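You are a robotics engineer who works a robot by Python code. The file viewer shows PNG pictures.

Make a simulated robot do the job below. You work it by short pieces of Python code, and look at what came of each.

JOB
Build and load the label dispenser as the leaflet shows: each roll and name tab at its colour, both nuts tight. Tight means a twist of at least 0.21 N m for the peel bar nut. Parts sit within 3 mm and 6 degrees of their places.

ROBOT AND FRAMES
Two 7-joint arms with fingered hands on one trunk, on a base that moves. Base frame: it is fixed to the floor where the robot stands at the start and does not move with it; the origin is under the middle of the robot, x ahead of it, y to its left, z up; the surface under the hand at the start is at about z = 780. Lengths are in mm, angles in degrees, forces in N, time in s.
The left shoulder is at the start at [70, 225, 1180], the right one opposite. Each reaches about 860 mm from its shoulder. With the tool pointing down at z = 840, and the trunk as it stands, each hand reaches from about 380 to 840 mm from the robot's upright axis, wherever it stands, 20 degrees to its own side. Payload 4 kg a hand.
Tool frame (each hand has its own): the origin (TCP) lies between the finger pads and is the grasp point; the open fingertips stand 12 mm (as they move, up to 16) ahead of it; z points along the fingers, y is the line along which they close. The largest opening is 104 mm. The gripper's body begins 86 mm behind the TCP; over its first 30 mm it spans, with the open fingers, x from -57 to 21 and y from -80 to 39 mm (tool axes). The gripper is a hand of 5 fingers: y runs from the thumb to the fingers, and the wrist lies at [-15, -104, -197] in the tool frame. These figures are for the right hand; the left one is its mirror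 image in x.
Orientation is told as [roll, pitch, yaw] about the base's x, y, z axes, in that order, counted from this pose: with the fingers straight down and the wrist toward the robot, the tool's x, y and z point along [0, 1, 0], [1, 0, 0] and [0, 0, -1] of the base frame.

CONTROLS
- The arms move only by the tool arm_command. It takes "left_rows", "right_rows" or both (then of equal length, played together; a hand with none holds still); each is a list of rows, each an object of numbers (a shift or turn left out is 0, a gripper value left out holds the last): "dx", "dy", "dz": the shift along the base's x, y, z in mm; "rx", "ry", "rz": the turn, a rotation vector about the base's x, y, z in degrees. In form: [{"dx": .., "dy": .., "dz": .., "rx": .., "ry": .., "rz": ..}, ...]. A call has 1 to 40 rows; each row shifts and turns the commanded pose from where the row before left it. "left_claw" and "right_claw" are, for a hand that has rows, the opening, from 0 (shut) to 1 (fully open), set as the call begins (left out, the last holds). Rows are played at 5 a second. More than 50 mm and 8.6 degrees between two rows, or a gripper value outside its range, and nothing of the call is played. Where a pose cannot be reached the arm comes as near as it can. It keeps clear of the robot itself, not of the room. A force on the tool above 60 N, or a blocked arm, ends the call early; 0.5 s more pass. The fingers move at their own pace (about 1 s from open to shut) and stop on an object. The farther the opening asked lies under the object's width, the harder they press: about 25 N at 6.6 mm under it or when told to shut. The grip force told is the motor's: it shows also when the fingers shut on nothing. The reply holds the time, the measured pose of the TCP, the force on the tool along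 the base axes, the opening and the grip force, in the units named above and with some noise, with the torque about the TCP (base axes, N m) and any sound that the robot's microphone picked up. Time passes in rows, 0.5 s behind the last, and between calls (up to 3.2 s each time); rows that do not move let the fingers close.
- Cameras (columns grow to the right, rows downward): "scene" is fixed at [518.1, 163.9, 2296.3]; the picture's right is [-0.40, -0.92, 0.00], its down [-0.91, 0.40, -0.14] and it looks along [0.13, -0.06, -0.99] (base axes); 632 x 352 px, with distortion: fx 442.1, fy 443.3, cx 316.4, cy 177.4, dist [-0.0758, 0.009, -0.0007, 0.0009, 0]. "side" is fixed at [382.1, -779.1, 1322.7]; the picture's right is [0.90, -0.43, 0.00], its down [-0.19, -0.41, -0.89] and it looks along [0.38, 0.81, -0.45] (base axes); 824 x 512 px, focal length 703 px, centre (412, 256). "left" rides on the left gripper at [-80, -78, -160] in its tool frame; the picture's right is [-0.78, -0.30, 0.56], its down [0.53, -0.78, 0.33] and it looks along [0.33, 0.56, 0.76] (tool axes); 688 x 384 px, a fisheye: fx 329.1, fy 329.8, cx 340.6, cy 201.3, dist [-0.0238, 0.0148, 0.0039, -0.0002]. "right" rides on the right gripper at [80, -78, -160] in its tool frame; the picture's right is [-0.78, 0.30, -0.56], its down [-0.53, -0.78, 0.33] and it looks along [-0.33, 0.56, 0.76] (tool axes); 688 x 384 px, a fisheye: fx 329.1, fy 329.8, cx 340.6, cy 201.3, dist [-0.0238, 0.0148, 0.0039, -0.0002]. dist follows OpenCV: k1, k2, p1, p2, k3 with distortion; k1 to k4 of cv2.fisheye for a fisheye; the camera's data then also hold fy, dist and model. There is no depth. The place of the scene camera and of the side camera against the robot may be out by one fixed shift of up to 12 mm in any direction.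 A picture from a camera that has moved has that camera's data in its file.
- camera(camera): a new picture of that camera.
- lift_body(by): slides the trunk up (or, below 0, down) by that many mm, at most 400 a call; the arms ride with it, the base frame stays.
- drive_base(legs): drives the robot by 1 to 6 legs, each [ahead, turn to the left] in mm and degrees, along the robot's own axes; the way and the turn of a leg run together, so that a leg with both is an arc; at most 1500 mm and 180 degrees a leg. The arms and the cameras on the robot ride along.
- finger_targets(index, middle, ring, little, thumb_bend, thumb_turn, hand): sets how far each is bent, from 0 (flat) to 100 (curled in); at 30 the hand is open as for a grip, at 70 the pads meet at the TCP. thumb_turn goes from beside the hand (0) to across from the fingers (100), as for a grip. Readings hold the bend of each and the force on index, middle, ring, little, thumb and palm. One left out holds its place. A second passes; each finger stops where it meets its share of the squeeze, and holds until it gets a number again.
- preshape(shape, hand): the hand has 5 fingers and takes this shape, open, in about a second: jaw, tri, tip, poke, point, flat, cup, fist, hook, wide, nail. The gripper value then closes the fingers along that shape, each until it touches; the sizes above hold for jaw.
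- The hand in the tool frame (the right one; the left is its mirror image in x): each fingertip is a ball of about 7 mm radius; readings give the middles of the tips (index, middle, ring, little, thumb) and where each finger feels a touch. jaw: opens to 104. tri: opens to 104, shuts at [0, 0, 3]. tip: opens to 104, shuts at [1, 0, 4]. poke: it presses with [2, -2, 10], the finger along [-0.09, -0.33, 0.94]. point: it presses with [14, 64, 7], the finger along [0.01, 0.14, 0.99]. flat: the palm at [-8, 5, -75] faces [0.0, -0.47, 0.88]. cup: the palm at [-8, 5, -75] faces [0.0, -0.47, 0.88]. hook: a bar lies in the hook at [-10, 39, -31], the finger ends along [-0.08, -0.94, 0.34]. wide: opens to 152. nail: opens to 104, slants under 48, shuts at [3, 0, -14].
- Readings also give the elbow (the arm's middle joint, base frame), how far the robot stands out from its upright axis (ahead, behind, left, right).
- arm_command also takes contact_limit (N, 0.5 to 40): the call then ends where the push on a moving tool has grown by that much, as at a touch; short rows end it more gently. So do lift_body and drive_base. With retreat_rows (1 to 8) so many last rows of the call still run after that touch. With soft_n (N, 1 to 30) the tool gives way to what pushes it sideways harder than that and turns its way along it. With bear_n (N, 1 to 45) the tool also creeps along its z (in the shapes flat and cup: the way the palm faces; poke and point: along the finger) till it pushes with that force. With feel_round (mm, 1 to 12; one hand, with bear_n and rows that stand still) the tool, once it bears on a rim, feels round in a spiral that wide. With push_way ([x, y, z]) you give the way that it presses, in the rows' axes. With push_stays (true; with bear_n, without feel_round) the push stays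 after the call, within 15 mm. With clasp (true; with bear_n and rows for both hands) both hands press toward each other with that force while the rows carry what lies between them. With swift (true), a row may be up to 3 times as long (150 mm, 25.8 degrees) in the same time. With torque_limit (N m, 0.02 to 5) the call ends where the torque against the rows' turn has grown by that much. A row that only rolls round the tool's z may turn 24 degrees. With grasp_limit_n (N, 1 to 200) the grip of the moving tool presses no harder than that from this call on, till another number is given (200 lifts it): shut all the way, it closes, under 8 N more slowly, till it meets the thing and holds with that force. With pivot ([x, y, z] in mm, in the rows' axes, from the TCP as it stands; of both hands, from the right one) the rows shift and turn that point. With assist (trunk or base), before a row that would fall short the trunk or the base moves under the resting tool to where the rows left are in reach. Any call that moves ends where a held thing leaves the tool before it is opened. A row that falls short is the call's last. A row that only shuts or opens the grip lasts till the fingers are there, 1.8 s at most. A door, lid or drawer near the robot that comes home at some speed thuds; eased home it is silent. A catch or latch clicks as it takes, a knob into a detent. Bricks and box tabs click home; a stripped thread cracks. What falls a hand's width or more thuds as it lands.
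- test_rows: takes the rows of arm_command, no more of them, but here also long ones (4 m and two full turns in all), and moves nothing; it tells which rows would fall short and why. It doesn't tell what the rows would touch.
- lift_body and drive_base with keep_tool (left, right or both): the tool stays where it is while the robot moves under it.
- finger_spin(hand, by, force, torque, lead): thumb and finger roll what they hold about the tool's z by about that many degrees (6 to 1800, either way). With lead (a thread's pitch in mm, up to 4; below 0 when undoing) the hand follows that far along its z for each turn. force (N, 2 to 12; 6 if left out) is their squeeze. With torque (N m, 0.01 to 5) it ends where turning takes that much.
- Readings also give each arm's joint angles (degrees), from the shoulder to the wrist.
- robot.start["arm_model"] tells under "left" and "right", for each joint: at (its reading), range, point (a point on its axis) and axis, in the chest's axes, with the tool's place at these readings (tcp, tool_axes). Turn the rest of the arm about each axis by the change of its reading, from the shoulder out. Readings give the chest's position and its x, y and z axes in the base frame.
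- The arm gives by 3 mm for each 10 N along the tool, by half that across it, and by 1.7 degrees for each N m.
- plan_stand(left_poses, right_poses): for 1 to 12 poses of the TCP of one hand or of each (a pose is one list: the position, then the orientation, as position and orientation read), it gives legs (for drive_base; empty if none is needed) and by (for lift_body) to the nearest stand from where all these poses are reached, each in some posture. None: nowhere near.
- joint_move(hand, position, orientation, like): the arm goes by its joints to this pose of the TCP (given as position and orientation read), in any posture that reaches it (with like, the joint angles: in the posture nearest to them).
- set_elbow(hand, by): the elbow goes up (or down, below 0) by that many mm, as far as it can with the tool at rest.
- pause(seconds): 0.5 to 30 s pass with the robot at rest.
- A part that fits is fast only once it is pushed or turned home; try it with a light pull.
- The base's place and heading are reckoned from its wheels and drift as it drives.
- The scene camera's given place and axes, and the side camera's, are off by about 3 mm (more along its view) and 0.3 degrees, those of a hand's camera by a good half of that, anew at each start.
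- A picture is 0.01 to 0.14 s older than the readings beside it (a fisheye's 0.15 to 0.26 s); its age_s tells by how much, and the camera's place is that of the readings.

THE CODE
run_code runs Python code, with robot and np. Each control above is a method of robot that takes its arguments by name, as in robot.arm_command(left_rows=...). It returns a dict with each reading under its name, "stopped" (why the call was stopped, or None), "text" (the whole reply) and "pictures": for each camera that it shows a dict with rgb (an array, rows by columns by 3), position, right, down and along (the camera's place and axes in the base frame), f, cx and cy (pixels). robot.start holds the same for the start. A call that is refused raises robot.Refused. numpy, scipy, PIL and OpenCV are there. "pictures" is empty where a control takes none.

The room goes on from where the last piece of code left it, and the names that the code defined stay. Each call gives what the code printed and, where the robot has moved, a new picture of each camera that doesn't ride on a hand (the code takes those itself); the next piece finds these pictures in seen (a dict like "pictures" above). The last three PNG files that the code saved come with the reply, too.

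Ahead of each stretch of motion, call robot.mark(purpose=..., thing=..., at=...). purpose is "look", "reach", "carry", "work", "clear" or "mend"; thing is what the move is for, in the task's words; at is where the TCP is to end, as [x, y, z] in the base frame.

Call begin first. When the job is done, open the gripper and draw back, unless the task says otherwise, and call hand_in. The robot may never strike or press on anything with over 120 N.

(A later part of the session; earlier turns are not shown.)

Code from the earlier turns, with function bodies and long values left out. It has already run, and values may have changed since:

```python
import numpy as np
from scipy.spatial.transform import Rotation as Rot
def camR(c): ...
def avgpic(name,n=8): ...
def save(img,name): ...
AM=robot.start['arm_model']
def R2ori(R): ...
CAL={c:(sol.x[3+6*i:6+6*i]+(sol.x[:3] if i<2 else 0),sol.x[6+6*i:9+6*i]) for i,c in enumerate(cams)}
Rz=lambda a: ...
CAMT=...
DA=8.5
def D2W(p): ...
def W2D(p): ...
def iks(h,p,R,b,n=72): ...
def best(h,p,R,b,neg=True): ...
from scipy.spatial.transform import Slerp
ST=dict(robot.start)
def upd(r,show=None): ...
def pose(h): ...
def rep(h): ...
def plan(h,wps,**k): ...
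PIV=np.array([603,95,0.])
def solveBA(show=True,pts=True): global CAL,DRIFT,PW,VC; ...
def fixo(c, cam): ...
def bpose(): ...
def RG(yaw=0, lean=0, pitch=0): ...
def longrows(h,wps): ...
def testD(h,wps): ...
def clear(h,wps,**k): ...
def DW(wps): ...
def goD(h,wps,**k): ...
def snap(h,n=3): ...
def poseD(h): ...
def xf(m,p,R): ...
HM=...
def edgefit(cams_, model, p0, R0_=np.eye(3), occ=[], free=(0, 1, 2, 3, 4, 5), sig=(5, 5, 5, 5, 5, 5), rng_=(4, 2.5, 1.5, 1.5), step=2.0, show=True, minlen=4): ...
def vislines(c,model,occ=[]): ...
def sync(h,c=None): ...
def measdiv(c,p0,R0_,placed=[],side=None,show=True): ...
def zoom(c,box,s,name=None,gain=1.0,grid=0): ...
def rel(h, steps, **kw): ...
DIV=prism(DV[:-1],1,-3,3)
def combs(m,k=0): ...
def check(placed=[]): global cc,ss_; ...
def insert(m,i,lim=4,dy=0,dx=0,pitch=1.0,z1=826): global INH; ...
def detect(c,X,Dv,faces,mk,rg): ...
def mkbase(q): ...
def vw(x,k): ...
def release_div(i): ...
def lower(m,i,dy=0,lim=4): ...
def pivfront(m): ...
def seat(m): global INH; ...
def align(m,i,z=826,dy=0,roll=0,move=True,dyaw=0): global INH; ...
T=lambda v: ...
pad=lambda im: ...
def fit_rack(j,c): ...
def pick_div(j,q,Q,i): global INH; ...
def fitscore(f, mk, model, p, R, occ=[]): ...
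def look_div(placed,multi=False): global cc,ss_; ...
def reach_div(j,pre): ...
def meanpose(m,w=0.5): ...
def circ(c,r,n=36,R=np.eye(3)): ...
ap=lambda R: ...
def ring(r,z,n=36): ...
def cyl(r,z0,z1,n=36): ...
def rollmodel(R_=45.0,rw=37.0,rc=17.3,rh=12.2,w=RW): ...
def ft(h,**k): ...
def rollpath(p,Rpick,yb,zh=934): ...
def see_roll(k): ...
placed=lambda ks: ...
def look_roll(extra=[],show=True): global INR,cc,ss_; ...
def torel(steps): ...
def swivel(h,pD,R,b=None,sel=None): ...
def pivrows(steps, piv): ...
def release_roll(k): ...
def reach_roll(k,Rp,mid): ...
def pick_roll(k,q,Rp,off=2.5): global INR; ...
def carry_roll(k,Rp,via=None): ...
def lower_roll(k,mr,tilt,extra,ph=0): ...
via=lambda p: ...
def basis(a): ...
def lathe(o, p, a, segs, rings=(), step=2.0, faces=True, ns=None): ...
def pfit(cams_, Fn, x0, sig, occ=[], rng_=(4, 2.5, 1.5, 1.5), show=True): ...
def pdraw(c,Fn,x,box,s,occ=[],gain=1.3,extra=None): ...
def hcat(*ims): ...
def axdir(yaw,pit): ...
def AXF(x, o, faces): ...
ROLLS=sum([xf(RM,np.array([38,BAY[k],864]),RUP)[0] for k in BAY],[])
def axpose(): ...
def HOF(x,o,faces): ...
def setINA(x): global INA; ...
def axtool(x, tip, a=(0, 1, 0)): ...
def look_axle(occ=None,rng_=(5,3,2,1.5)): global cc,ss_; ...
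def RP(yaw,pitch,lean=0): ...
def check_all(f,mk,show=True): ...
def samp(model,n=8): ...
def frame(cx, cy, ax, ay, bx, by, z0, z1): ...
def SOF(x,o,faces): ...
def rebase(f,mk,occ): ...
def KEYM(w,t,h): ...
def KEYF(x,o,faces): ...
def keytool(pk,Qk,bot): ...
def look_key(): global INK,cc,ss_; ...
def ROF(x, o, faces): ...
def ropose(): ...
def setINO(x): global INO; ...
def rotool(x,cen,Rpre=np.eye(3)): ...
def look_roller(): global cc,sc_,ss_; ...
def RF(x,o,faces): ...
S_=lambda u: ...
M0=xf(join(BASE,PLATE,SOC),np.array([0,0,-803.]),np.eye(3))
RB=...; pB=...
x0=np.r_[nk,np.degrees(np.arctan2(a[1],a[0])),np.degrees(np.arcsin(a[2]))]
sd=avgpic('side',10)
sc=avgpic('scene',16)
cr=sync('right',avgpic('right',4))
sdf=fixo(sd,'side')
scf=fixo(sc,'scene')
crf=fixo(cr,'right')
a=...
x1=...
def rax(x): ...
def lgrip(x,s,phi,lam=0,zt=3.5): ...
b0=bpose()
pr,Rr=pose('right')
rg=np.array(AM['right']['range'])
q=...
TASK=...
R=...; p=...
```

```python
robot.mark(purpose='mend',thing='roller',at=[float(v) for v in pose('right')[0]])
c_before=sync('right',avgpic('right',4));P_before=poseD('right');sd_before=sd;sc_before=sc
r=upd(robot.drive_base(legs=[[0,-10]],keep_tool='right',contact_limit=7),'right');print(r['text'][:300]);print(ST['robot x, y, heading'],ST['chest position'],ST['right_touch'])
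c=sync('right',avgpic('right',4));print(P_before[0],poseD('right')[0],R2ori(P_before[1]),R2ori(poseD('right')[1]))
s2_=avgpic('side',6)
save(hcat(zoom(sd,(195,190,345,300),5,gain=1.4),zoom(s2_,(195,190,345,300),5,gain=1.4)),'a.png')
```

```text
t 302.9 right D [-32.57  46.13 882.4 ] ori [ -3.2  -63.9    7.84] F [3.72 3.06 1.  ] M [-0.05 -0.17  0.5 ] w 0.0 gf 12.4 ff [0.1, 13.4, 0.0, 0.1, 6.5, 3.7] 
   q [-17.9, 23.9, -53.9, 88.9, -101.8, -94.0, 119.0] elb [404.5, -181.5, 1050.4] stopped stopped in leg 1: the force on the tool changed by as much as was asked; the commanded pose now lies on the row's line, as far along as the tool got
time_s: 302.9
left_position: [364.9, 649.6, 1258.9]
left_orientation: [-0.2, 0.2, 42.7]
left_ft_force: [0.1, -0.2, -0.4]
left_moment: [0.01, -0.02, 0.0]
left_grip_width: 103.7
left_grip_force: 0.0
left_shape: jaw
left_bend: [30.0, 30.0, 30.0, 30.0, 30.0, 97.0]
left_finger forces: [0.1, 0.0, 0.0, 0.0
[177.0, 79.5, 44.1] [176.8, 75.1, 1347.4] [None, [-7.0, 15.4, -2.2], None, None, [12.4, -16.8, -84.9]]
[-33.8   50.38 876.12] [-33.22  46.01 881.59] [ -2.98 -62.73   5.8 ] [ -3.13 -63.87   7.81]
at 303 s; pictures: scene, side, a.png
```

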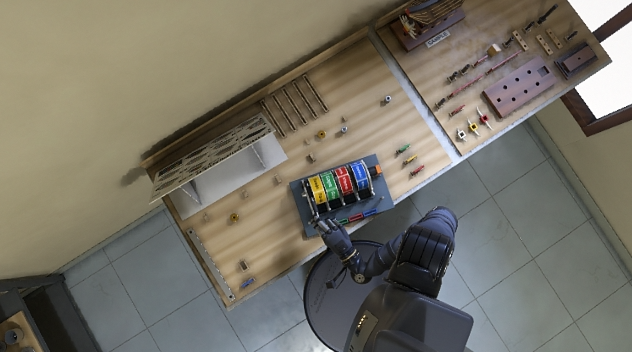

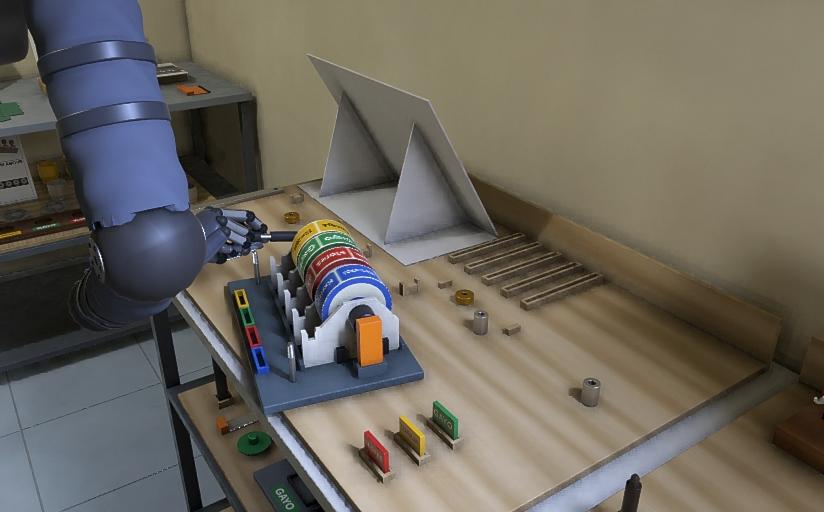

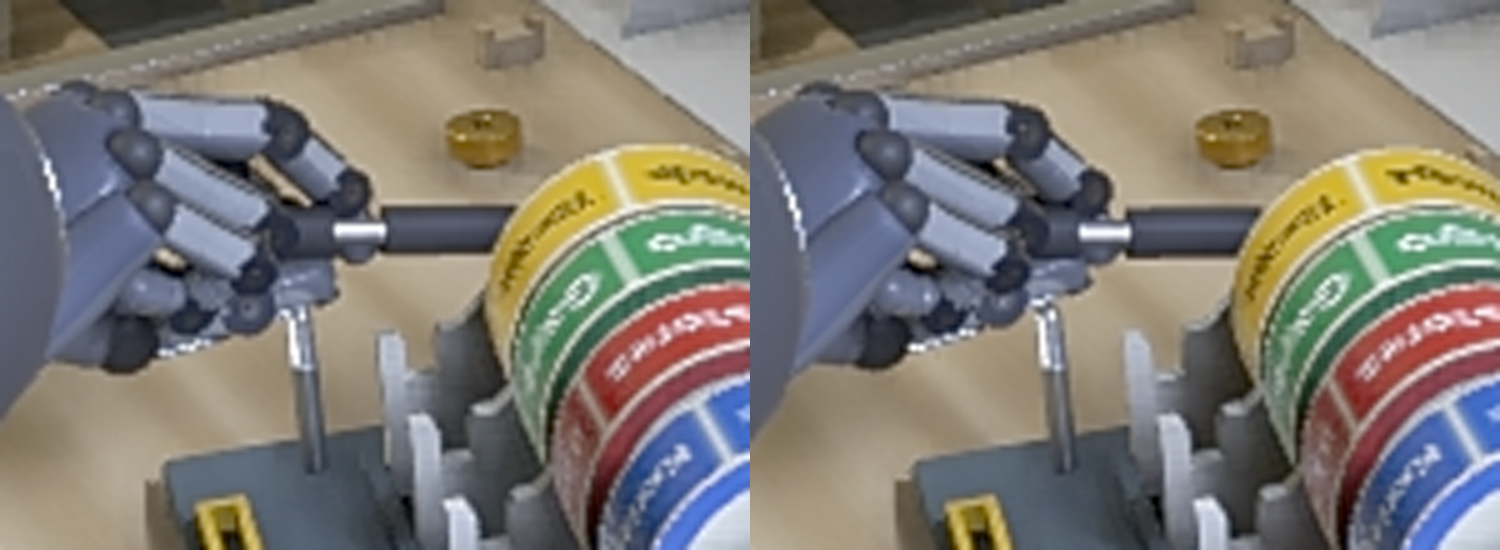

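```python
c_now=c;print(ST['right_fingertips'],ST['right_bend'])
save(hcat(zoom(c_before,(260,110,480,340),3.5,gain=2),zoom(c_now,(260,110,480,340),3.5,gain=2)),'a.png')
sc2=avgpic('scene',16);sd2=avgpic('side',10)
save(hcat(zoom(sc_before,(285,145,400,260),7,gain=1.3),zoom(sc2,(285,145,400,260),7,gain=1.3)),'b.png')
ROL2=xf((ROLLS,[]),pB-RB@[0,0,803.4],RB)[0]
x2=pfit([(fixo(sd2,'side'),None,1),(fixo(sc2,'scene'),None,1)],RF,x1,[2,2,2,1.5,1.5],occ=ROL2,rng_=(3,2,1.5))
p,R=poseD('right');print([ (R.T@(x2[:3]+rax(x2)*s-p)).round(1) for s in(-118,-98,0,118)])
p,R=P_before;print([ (R.T@(x1[:3]+rax(x1)*s-p)).round(1) for s in(-118,-98,0,118)])
```

```text
[[7.6, 1.5, 2.7], [-6.0, 10.8, 6.6], [-24.4, -3.7, -67.0], [-37.2, -6.2, -71.4], [-1.6, 1.0, -0.8]] [71.0, 65.0, 100.0, 100.0, 73.0, 100.0]
pfit [-25.64  34.16 894.83 -14.44  -7.96] n [91, 150] mad 0.35
[array([  25.7,  -18.5, -106.4]), array([ 19.2, -12.9, -88.3]), array([-12.8,  14.5,   0.2]), array([-51.3,  47.5, 106.7])]
[array([  23.7,  -17.9, -103.9]), array([ 17.2, -11.5, -86.1]), array([-14.7,  19.8,   1.1]), array([-53.2,  57.5, 106.1])]
at 303 s; pictures: a.png, b.png
```

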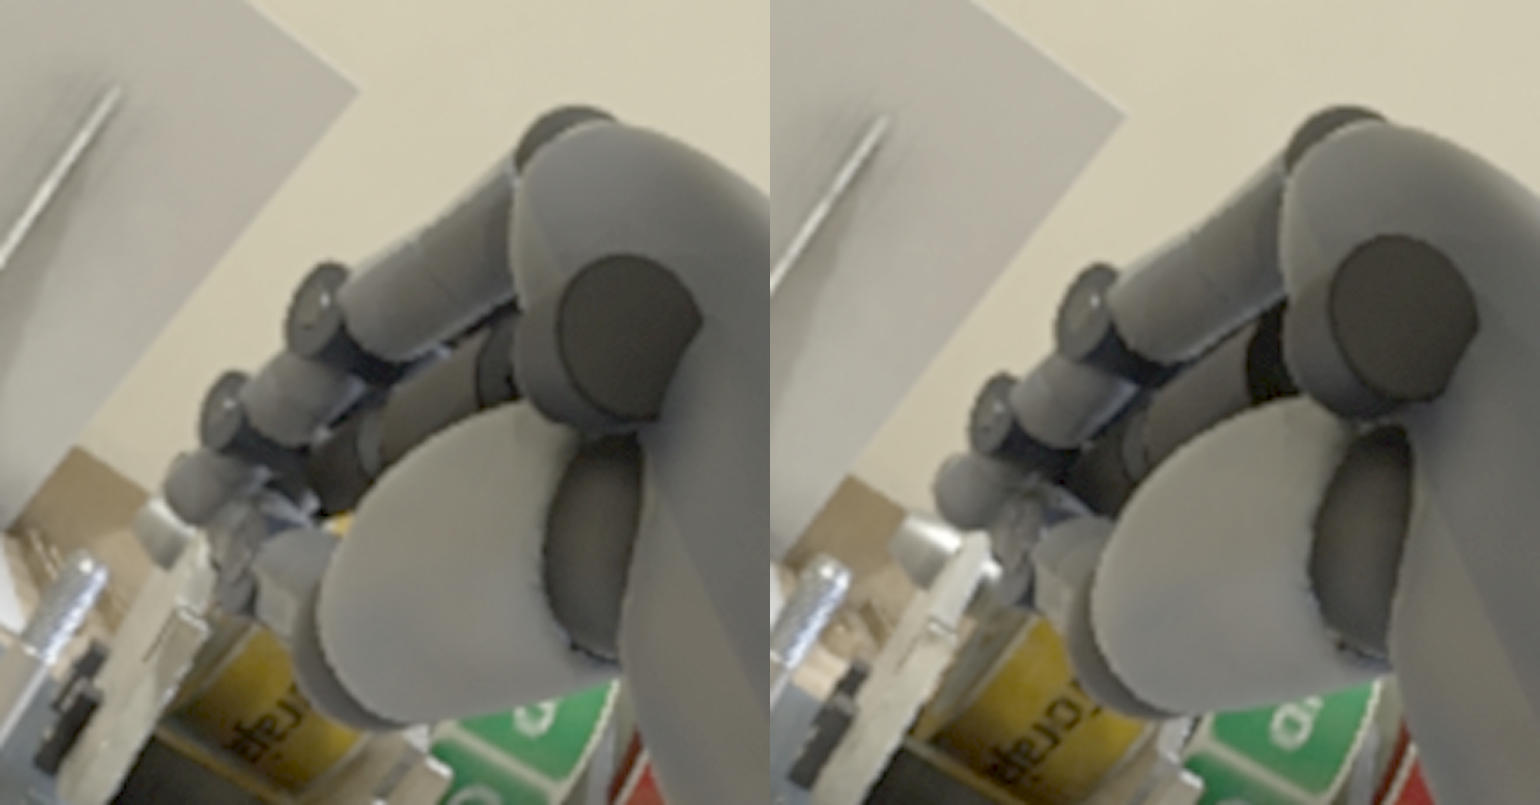

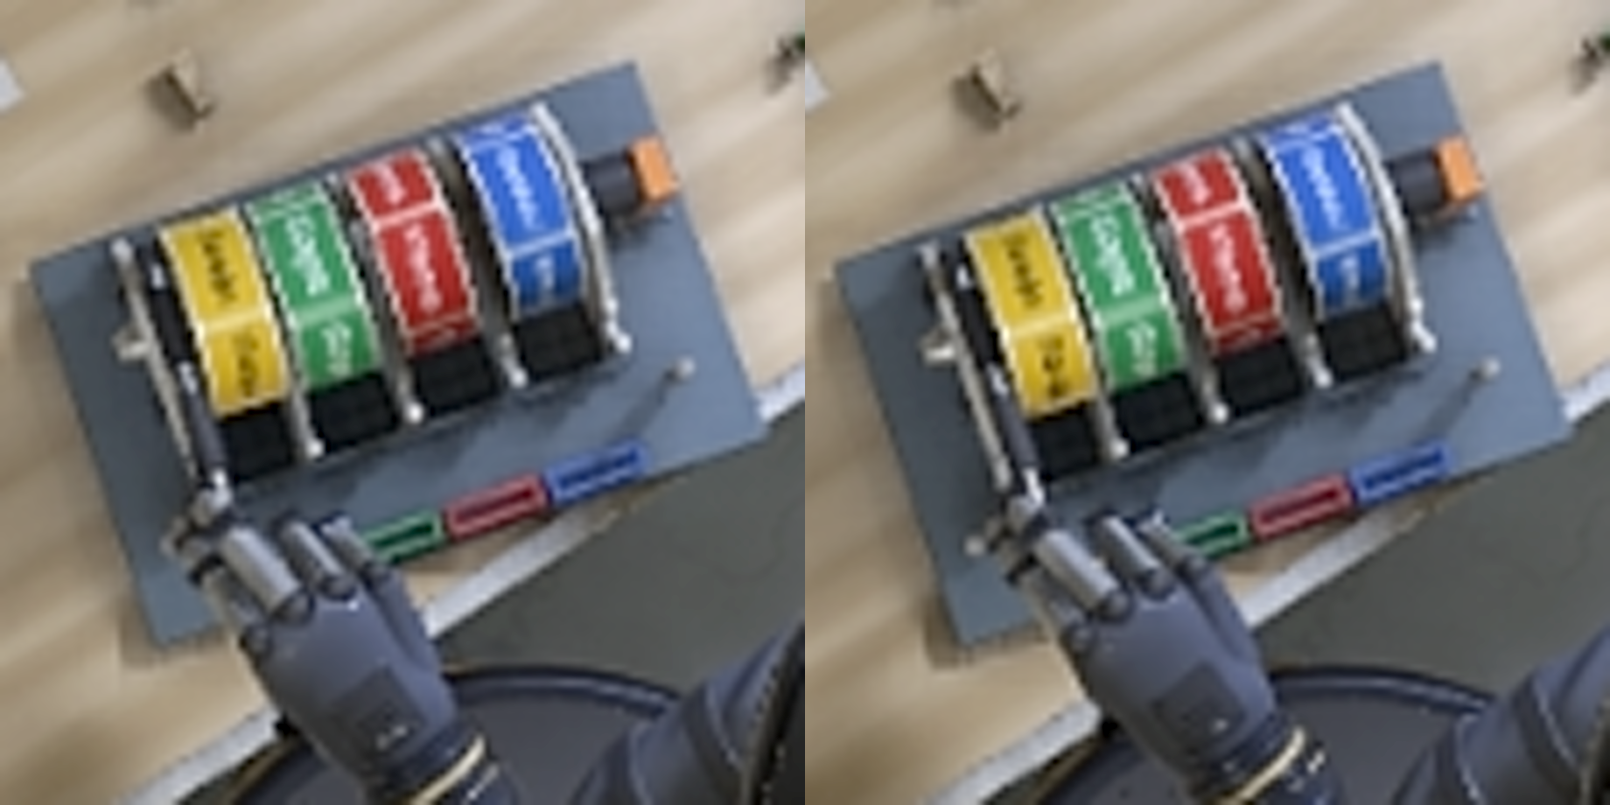

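```python
P_b=poseD('right')
r=upd(robot.drive_base(legs=[[0,-14]],keep_tool='right',contact_limit=9),'right');print(ST['robot x, y, heading'],bpose(),ST['right_touch'],ST['right_fingertips'])
c=sync('right',avgpic('right',4));print(P_b[0],poseD('right')[0],R2ori(P_b[1]),R2ori(poseD('right')[1]))
s3_=avgpic('side',6)
save(hcat(zoom(sd2,(195,190,345,300),5,gain=1.4),zoom(s3_,(195,190,345,300),5,gain=1.4)),'a.png')
save(hcat(zoom(c_now,(260,110,480,340),3.5,gain=2),zoom(c,(260,110,480,340),3.5,gain=2)),'b.png')
```

```text
t 305.2 right D [-35.17  45.62 886.5 ] ori [ -2.8  -64.4    9.34] F [3.04 5.19 0.8 ] M [-0.06 -0.1   0.44] w 0.0 gf 13.2 ff [0.1, 14.5, 0.0, 0.0, 3.3, 4.8] 
   q [-17.0, 24.5, -55.5, 89.2, -103.3, -91.9, 119.3] elb [402.3, -191.1, 1048.5] stopped stopped in leg 1: the force on the tool changed by as much as was asked; the commanded pose now lies on the row's line, as far along as the tool got
[174.4, 77.4, 41.6] [177.2, 75.2, np.float64(41.635442566303034), 1347.4] [None, [-10.1, 16.5, -8.2], None, None, [12.1, -17.5, -84.4]] [[7.0, -3.2, 0.9], [-9.0, 3.0, 2.9], [-24.4, -3.7, -67.0], [-37.2, -6.2, -71.4], [0.4, 5.9, -3.2]]
[-33.22  46.01 881.59] [-37.31  46.93 884.25] [ -3.13 -63.87   7.81] [ -2.72 -64.47   9.11]
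at 305 s; pictures: scene, side, a.png, b.png
```

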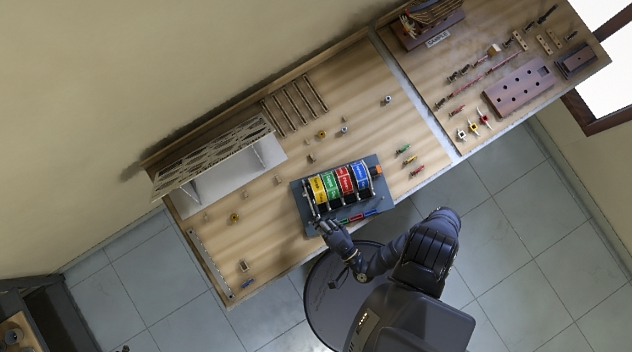

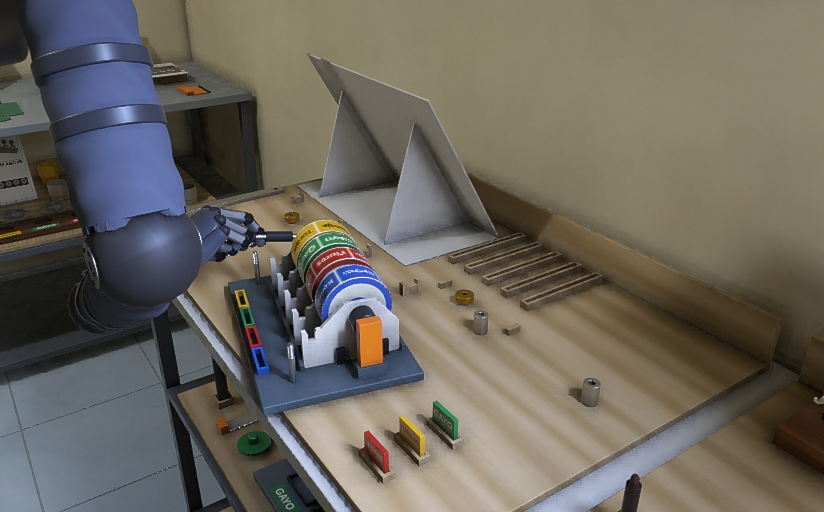

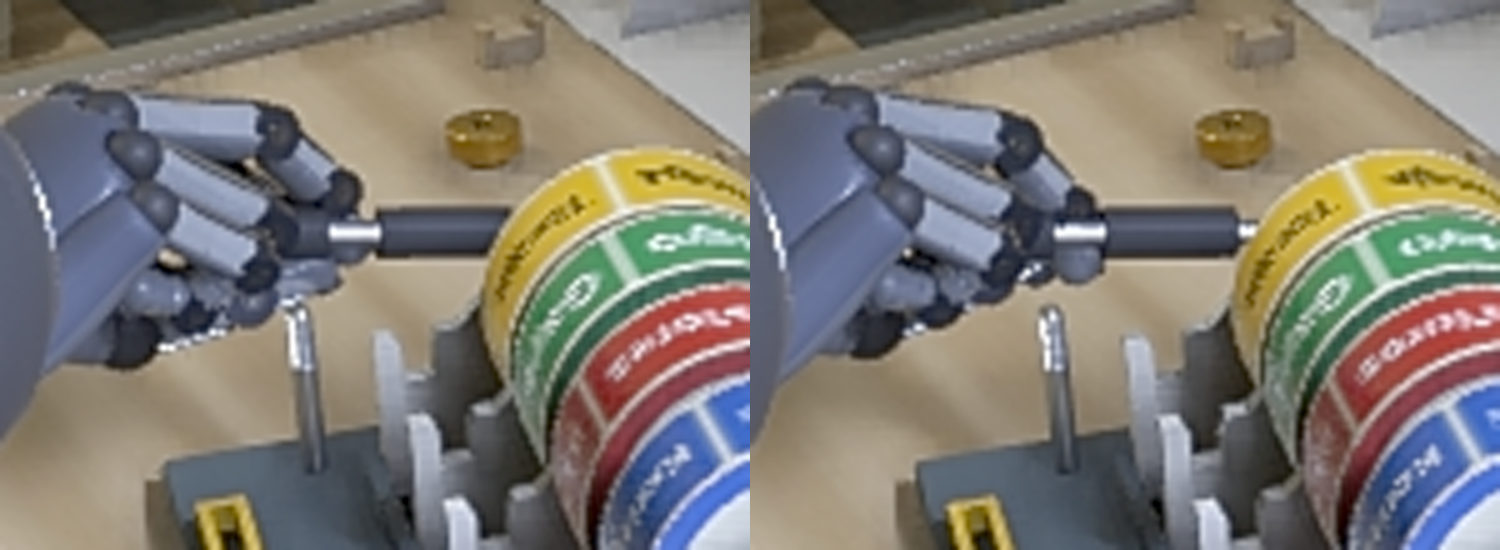

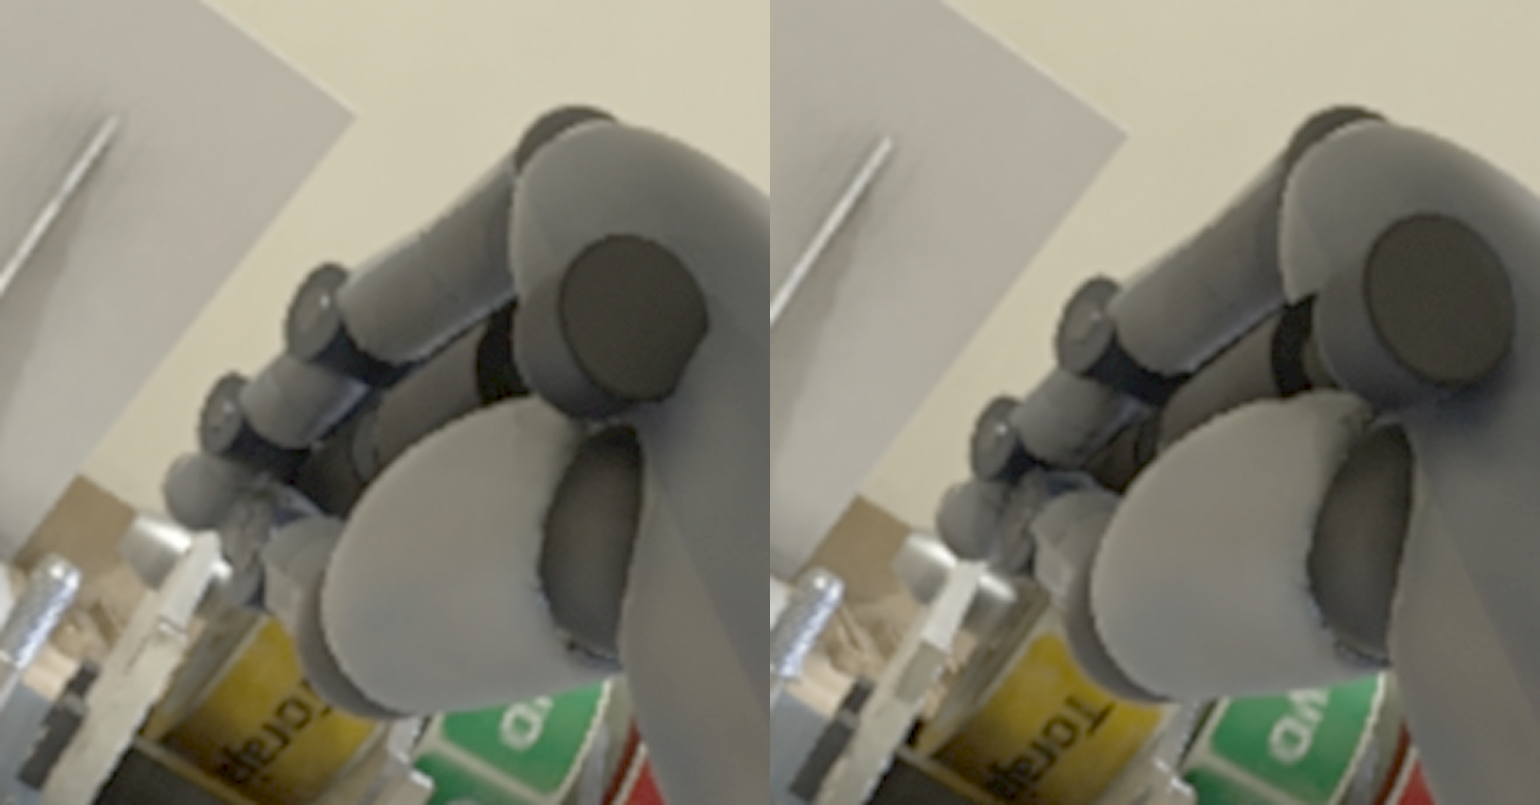

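```python
c_now=c;sc3=avgpic('scene',16);sd3=avgpic('side',10);sync('left')
xx=x2.copy();xx[:3]+=rax(x2)*-6
x3=pfit([(fixo(sd3,'side'),None,1),(fixo(sc3,'scene'),None,1)],RF,xx,[2,2,2,1.5,1.5],occ=ROL2,rng_=(4,3,2,1.5))
save(hcat(pdraw(fixo(sd3,'side'),RF,x3,(195,190,345,300),7),pdraw(fixo(sc3,'scene'),RF,x3,(290,165,370,260),8)),'a.png')
p,R=poseD('right');print([ (R.T@(x3[:3]+rax(x3)*s-p)).round(1) for s in(-118,-98,0,118)])
def tshort(h,wps):
    r=robot.test_rows(**{h+'_rows':longrows(h,[(D2W(a),b) for a,b in wps])});return r['text'].split('\n')[0][:150]
pl,Rl=poseD('left')
for phi in(-15,0,15):
  for lam in(0,-10,-20,-30):
    p,R=lgrip(x3,24,phi,lam);Rd=Rz(-DA)@R
    mid=(pl+p)/2+[-40,40,40];Rm=Slerp([0,1],Rot.from_matrix([Rz(DA)@Rl,R]))(.5).as_matrix()
    print(phi,lam,'wrist',(p+Rd@[15,-104,-197]).round(0),tshort('left',[(mid,Rm),(p-Rd[:,2]*50,R),(p,R)]))
```

```text
pfit [-33.63  33.49 896.87 -13.22  -8.04] n [100, 152] mad 0.32
[array([  25.3,  -19.7, -110. ]), array([ 18.7, -14.3, -92. ]), array([-14. ,  12. ,  -3.4]), array([-53.4,  43.7, 103.2])]
-15 0 wrist [  45.   65. 1110.] left hand would fall short: row 2, 3 (row 2: the arm would meet the robot's body; short by 45.0 mm and 8.0 degrees; no clear posture reaches the last 
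-15 -10 wrist [  78.   59. 1100.] left hand would fall short: row 2, 3 (row 2: the arm would meet the robot's body; short by 75.0 mm and 12.0 degrees; no clear posture reaches the last
-15 -20 wrist [ 109.   54. 1084.] left hand would fall short: row 2, 3 (row 2: the arm would meet the robot's body; short by 100.0 mm and 18.0 degrees; no clear posture reaches the las
-15 -30 wrist [ 137.   52. 1063.] left hand would fall short: row 2, 3 (row 2: the arm would meet the robot's body; short by 126.0 mm and 22.0 degrees; no clear posture reaches the las
0 0 wrist [  55.  119. 1090.] left hand would fall short: row 2, 3 (row 2: the arm would meet the robot's body; short by 20.0 mm and 4.0 degrees; the last pose is in reach with the
0 -10 wrist [  88.  112. 1080.] left hand would fall short: row 2, 3 (row 2: the arm would meet the robot's body; short by 54.0 mm and 9.0 degrees; no clear posture reaches the last 
0 -20 wrist [ 118.  105. 1063.] left hand would fall short: row 2, 3 (row 2: the arm would meet the robot's body; short by 84.0 mm and 14.0 degrees; no clear posture reaches the last
0 -30 wrist [ 145.   98. 1042.] left hand would fall short: row 2, 3 (row 2: the arm would meet the robot's body; short by 113.0 mm and 20.0 degrees; no clear posture reaches the las
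15 0 wrist [  61.  168. 1057.] left hand would fall short: row 2, 3 (row 2: the arm would meet the robot's body; short by 14.0 mm and 3.0 degrees; the last pose is in reach with the
15 -10 wrist [  94.  159. 1046.] left hand would fall short: row 2, 3 (row 2: the arm would meet the robot's body; short by 44.0 mm and 8.0 degrees; the last pose is in reach with the
15 -20 wrist [ 123.  149. 1031.] left hand would fall short: row 2, 3 (row 2: the arm would meet the robot's body; short by 78.0 mm and 15.0 degrees; no clear posture reaches the last
15 -30 wrist [ 150.  138. 1010.] left hand would fall short: row 2, 3 (row 2: the arm would meet the robot's body; short by 109.0 mm and 20.0 degrees; no clear posture reaches the las
at 305 s; pictures: scene, side, a.png
```

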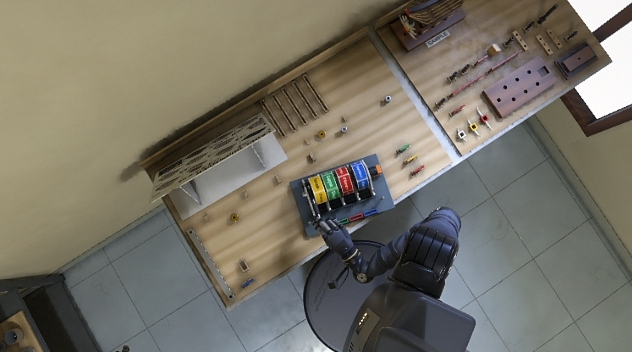

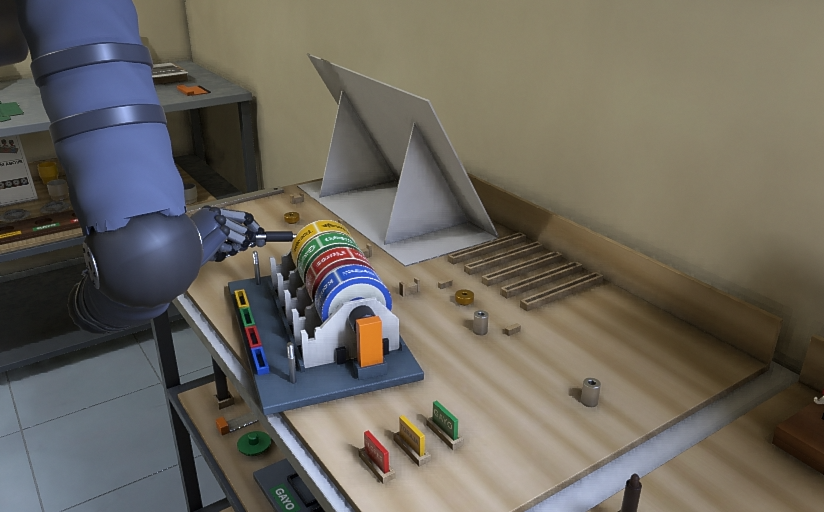

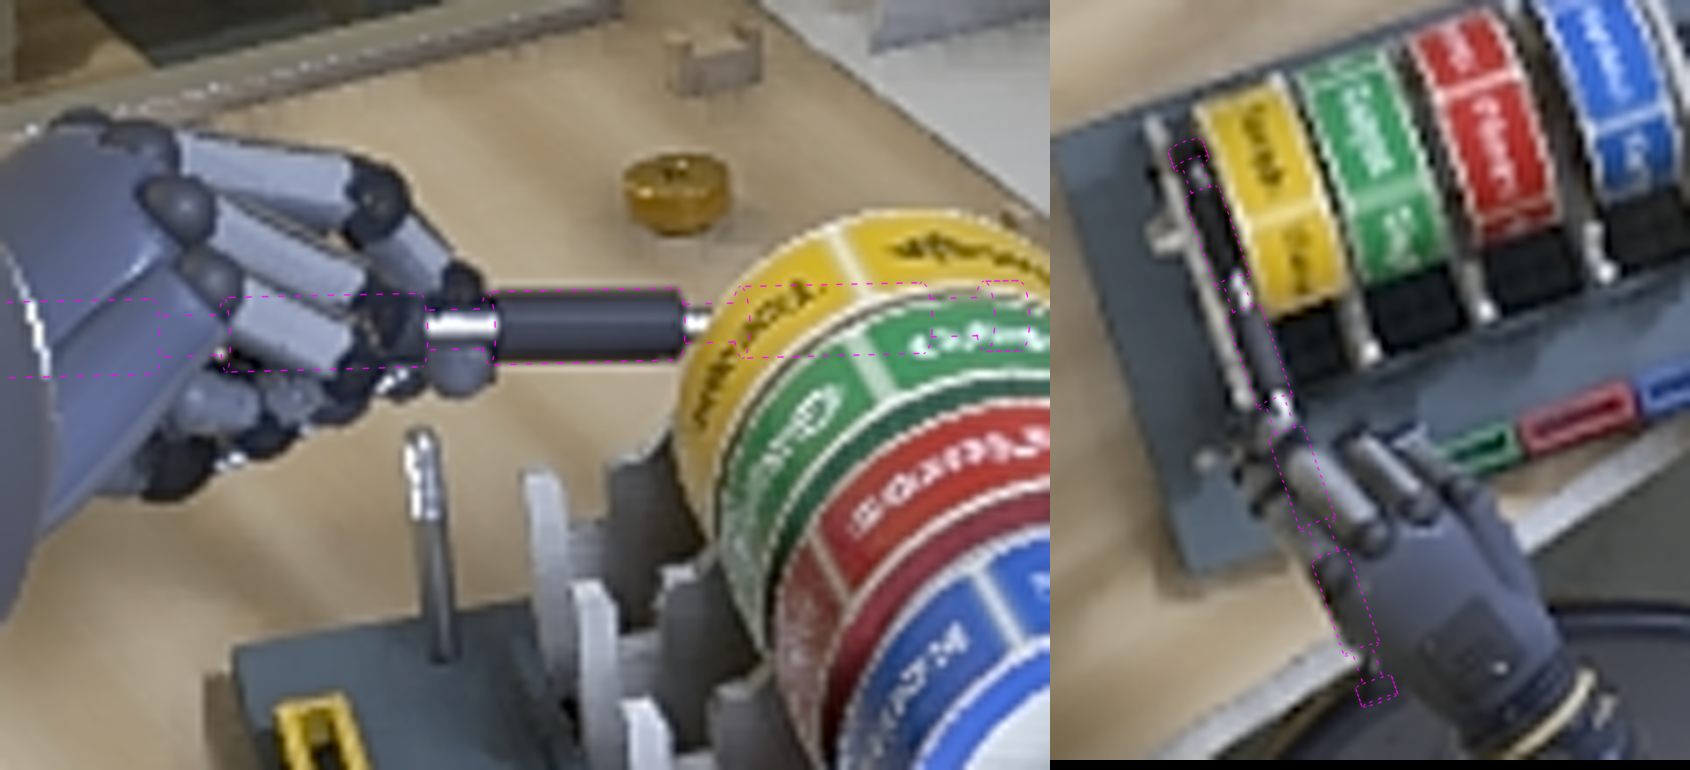

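```python
for phi in(0,10,20,30):
  for lam in(5,8,12,16):
    p,R=lgrip(x3,24,phi,lam);Rd=Rz(-DA)@R
    mid=(pl+p)/2+[-40,40,40];Rm=Slerp([0,1],Rot.from_matrix([Rz(DA)@Rl,R]))(.5).as_matrix()
    print(phi,lam,'wrist',(p+Rd@[15,-104,-197]).round(0),tshort('left',[(mid,Rm),(p-Rd[:,2]*50,R),(p,R),(p+[0,0,40],R)]))
```

```text
0 5 wrist [  38.  123. 1093.] left hand would fall short: row 3 (row 3: the arm would meet the robot's body; short by 38.0 mm and 0.0 degrees; another posture of the arm reaches th
0 8 wrist [  28.  126. 1094.] left hand would fall short: row 3 (row 3: the arm would meet the robot's body; short by 20.0 mm and 0.0 degrees; another posture of the arm reaches th
0 12 wrist [  14.  129. 1095.] every row is in reach
0 16 wrist [   1.  132. 1094.] every row is in reach
10 5 wrist [  43.  157. 1072.] left hand would fall short: row 3 (row 3: the arm would meet the robot's body; short by 10.0 mm and 0.0 degrees; another posture of the arm reaches th
10 8 wrist [  33.  159. 1073.] every row is in reach
10 12 wrist [  19.  162. 1074.] every row is in reach
10 16 wrist [   5.  165. 1073.] every row is in reach
20 5 wrist [  46.  186. 1046.] left hand would fall short: row 3 (row 3: the arm would meet the robot's body; short by 10.0 mm and 0.0 degrees; another posture of the arm reaches th
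20 8 wrist [  36.  188. 1047.] every row is in reach
20 12 wrist [  22.  191. 1047.] every row is in reach
20 16 wrist [   8.  193. 1047.] every row is in reach
30 5 wrist [  47.  210. 1015.] left hand would fall short: row 3 (row 3: the arm would meet the robot's body; short by 24.0 mm and 0.0 degrees; another posture of the arm reaches th
30 8 wrist [  37.  212. 1016.] every row is in reach
30 12 wrist [  23.  215. 1017.] every row is in reach
30 16 wrist [   9.  217. 1017.] every row is in reach
at 305 s; pictures: scene, side
```

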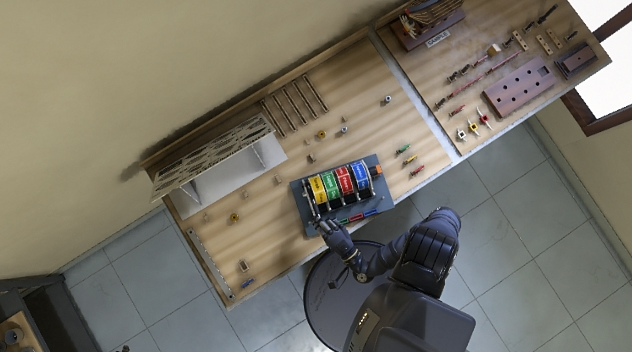

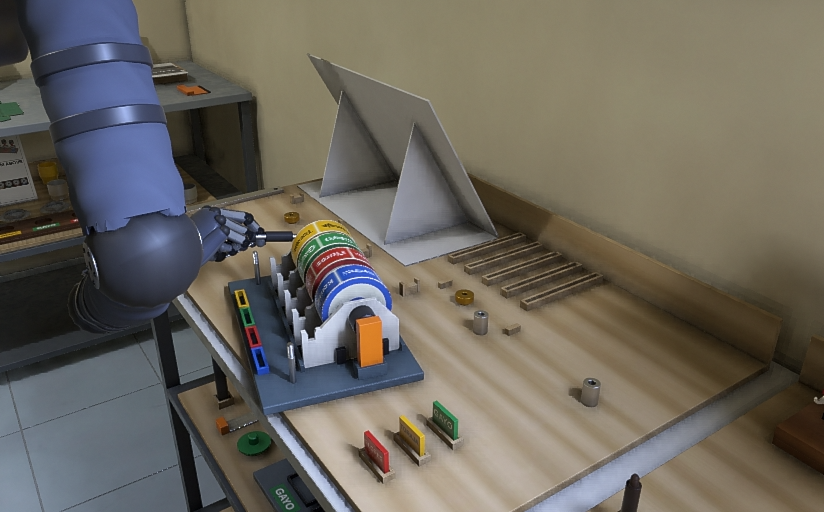

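```python
p,R=lgrip(x3,24,20,10);Rd=Rz(-DA)@R;pre=p-Rd[:,2]*55
pl,Rl=poseD('left');print(pl)
mid=(pl+pre)/2+[-40,30,30];Rm=Slerp([0,1],Rot.from_matrix([Rz(DA)@Rl,R]))(.6).as_matrix()
wps=[(mid,Rm),(pre-Rd[:,2]*60,R),(pre,R,20)]
clear('left',DW(wps));t=robot.test_rows(left_rows=plan('left',DW(wps),v=40,w=7.5))['text'].split('\n')[0];print(t)
if t.startswith('every'):
    robot.mark(purpose='mend',thing='roller',at=[float(v) for v in D2W(p)])
    upd(robot.preshape(shape='tri',hand='left'))
    goD('left',wps,claw=0.34,v=40,w=7.5,still=2);rep('right')
    cl=sync('left',snap('left',4));print(poseD('left')[0],pre,ST['left_fingertips'])
    clf=fixo(cl,'left')
    save(pdraw(clf,RF,x3,(160,60,560,384),3.5,gain=1.5),'a.png')
    print(HM['tri'],HM['tric'])
```

```text
[-116.45  564.16 1258.83]
rows 24 min leaflet,wall clearance, lowest z [165.96 367.48 932.22] [23 20 23]
every row is in reach
t 312.1 left D [ -8.19  46.68 950.3 ] ori [   1.4   -20.   -100.26] F [ 1.    0.55 -0.1 ] M [ 0.01 -0.04  0.02] w 35.3 gf 0.0 ff [0.0, 0.0, 0.0, 0.0, 0.0, 0.0] 
   q [49.9, -8.0, -75.3, 59.0, 102.4, -68.7, -83.5] elb [308.7, 408.1, 1141.1] stopped None
t 312.1 right D [-34.6   45.43 884.7 ] ori [ -3.1  -64.6    9.04] F [2.02 1.91 0.1 ] M [-0.04 -0.16  0.19] w 0.0 gf 13.1 ff [0.0, 6.9, 0.0, 0.0, 5.4, 2.6] 
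   q [-17.0, 24.6, -55.4, 89.2, -103.3, -92.1, 119.3] elb [401.5, -190.6, 1051.2] stopped None
[ -9.31  45.53 951.56] [ -8.41  47.81 948.54] [[-8.5, 25.0, 3.5], [8.9, 23.6, 3.9], [24.8, -6.8, -55.1], [36.3, -8.6, -61.5], [-0.6, -25.5, 3.2]]
[[688. 262.]
 [570. 258.]
 [520. 200.]
 [470. 150.]
 [425. 135.]
 [400. 150.]
 [355. 158.]
 [315. 210.]
 [325. 240.]
 [365. 250.]
 [345. 282.]
 [297. 283.]
 [295. 325.]
 [340. 338.]
 [375. 345.]
 [400. 325.]
 [436. 303.]
 [452. 345.]
 [480. 384.]
 [688. 384.]] [[688. 262.]
 [570. 258.]
 [520. 200.]
 [470. 150.]
 [425. 135.]
 [400. 150.]
 [355. 170.]
 [312. 232.]
 [322. 252.]
 [352. 265.]
 [345. 272.]
 [305. 262.]
 [298. 290.]
 [335. 315.]
 [360. 335.]
 [400. 325.]
 [436. 303.]
 [452. 345.]
 [480. 384.]
 [688. 384.]]
at 312 s; pictures: scene, side, a.png
```

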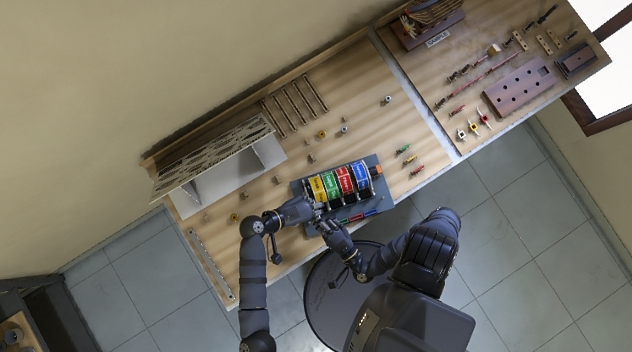

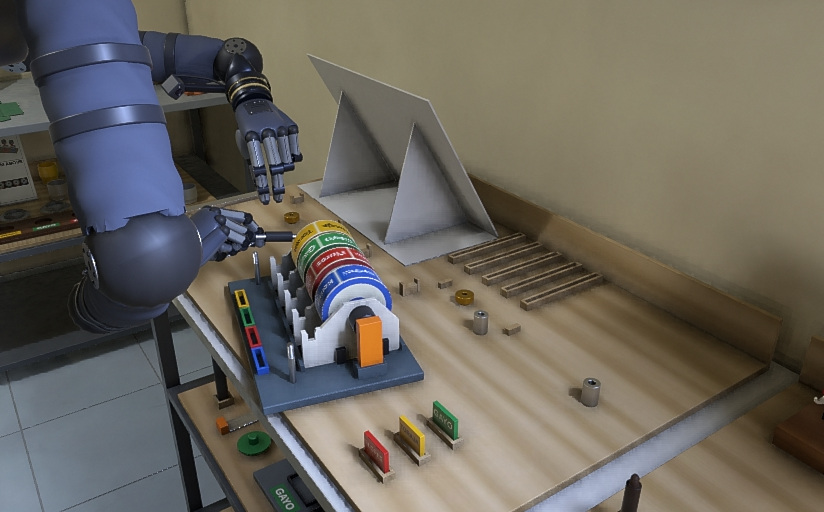

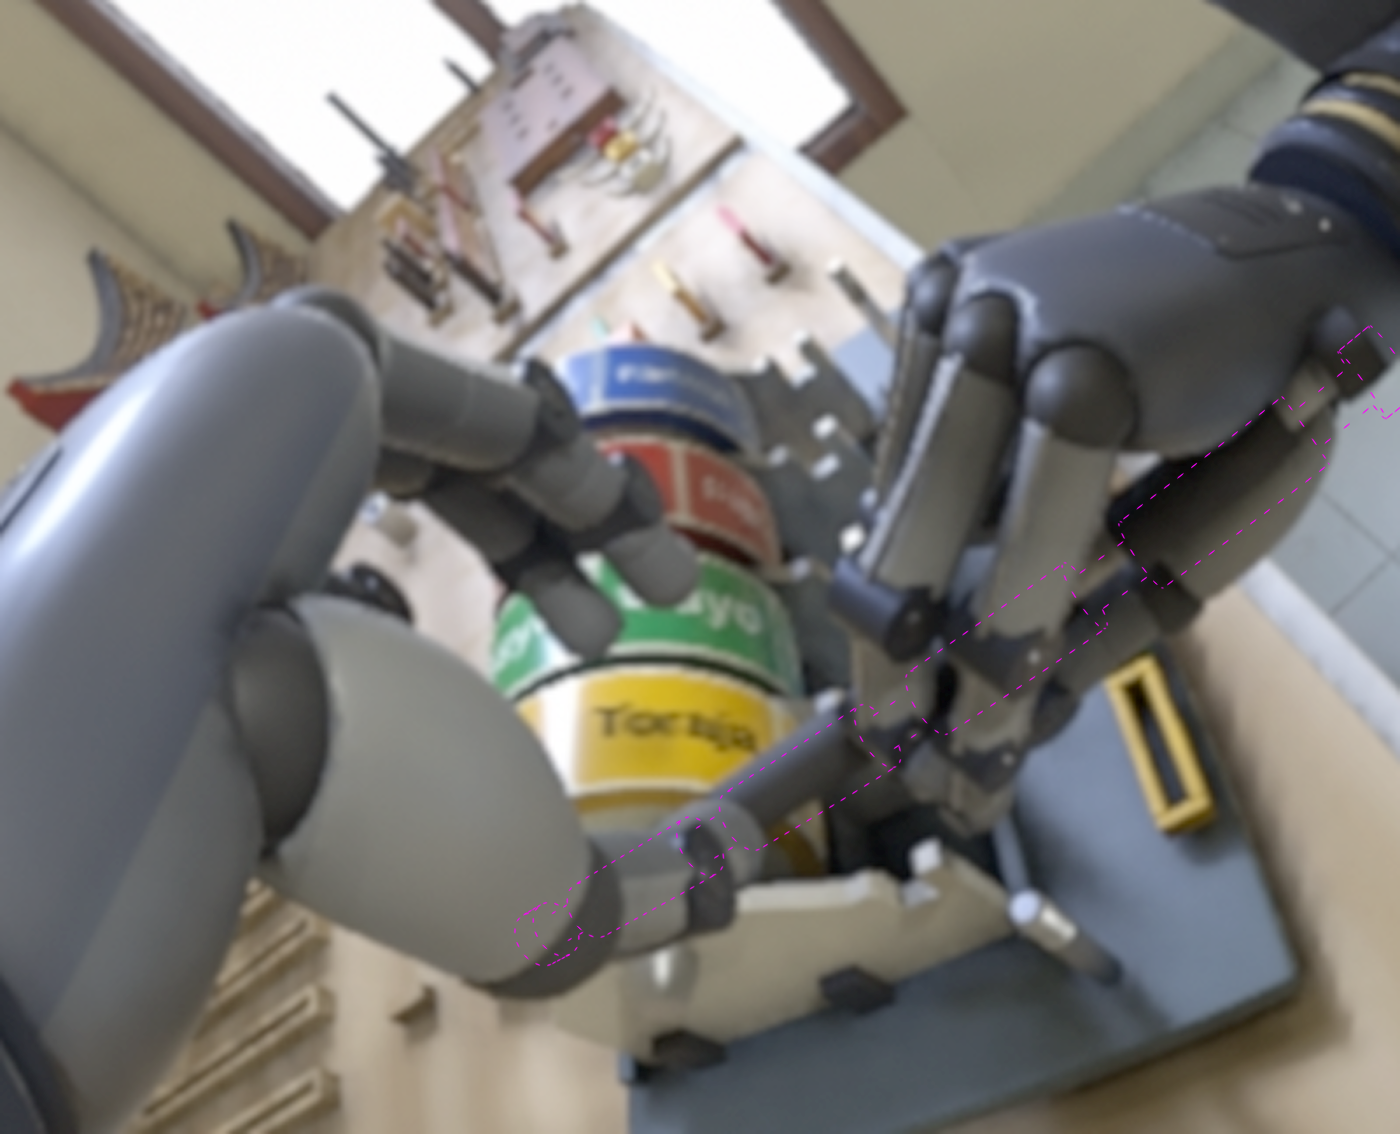

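```python
mir=lambda m:np.c_[681.2-m[:,0],m[:,1]]
HM['ltri']=np.vstack([mir(HM['tri'])]);HM['ltri'][[0,-1],0]=0
sd4=fixo(avgpic('side',8),'side');sc4=fixo(avgpic('scene',12),'scene')
RH=np.array([[400,240],[420,130],[560,60],[688,60],[688,200],[500,235],[440,300],[410,280]])
res=[]
for c,mk in[(clf,HM['ltri']),(sd4,None),(sc4,None)]:
    q,Q=edgefit([(c,mk,1)],M0,pB,RB,occ=ROL2,free=(0,1,5) if c is not clf else (0,1,2,5),sig=(4,4,2,1,1,1),rng_=(6,4,2.5,1.5));res.append((q,Q))
sd4s=dict(sd4);sd4s['position']=sd4['position']+Rz(DA)@(res[0][0]-res[1][0]);sc4s=dict(sc4);sc4s['position']=sc4['position']+Rz(DA)@(res[0][0]-res[2][0])
xx=x3.copy();xx[:3]+=res[0][0]-res[1][0]
x4=pfit([(clf,HM['ltri'],1),(sd4s,None,1)],RF,xx,[3,3,3,1.5,1.5],occ=ROL2,rng_=(5,3,2,1.5))
save(pdraw(clf,RF,x4,(260,110,600,384),4,gain=1.5,extra=vislines(clf,xf(M0,*res[0]),ROL2)),'a.png')
p,R=poseD('left');tips={str(i):D2W(p+R@np.array(t)) for i,t in enumerate(ST['left_fingertips'])}
im=pdraw(sd4s,RF,x4,(195,150,345,300),7,extra=[D2W(circ(p+R@np.array(ST['left_fingertips'][i]),7,R=Rz(-DA)@camR(sd4s).T)) for i in(0,1,4)]);save(im,'b.png')
```

```text
fit [ -6.77 -81.52 802.15] rot [  0.69  -0.78 -13.48] d [ 2.02 -4.92 -1.47  0.    0.    0.36] n [1119] mad 0.52
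fit [ -6.8  -78.78 803.61] rot [  0.68  -0.79 -15.32] d [ 1.98 -2.19  0.    0.    0.   -1.48] n [1395] mad 0.68
fit [ -6.94 -77.15 803.61] rot [  0.69  -0.78 -13.61] d [ 1.85 -0.56  0.    0.    0.    0.23] n [1981] mad 0.51
pfit [-32.85  29.59 896.39 -15.08  -9.11] n [101, 93] mad 0.35
at 312 s; pictures: a.png, b.png
```

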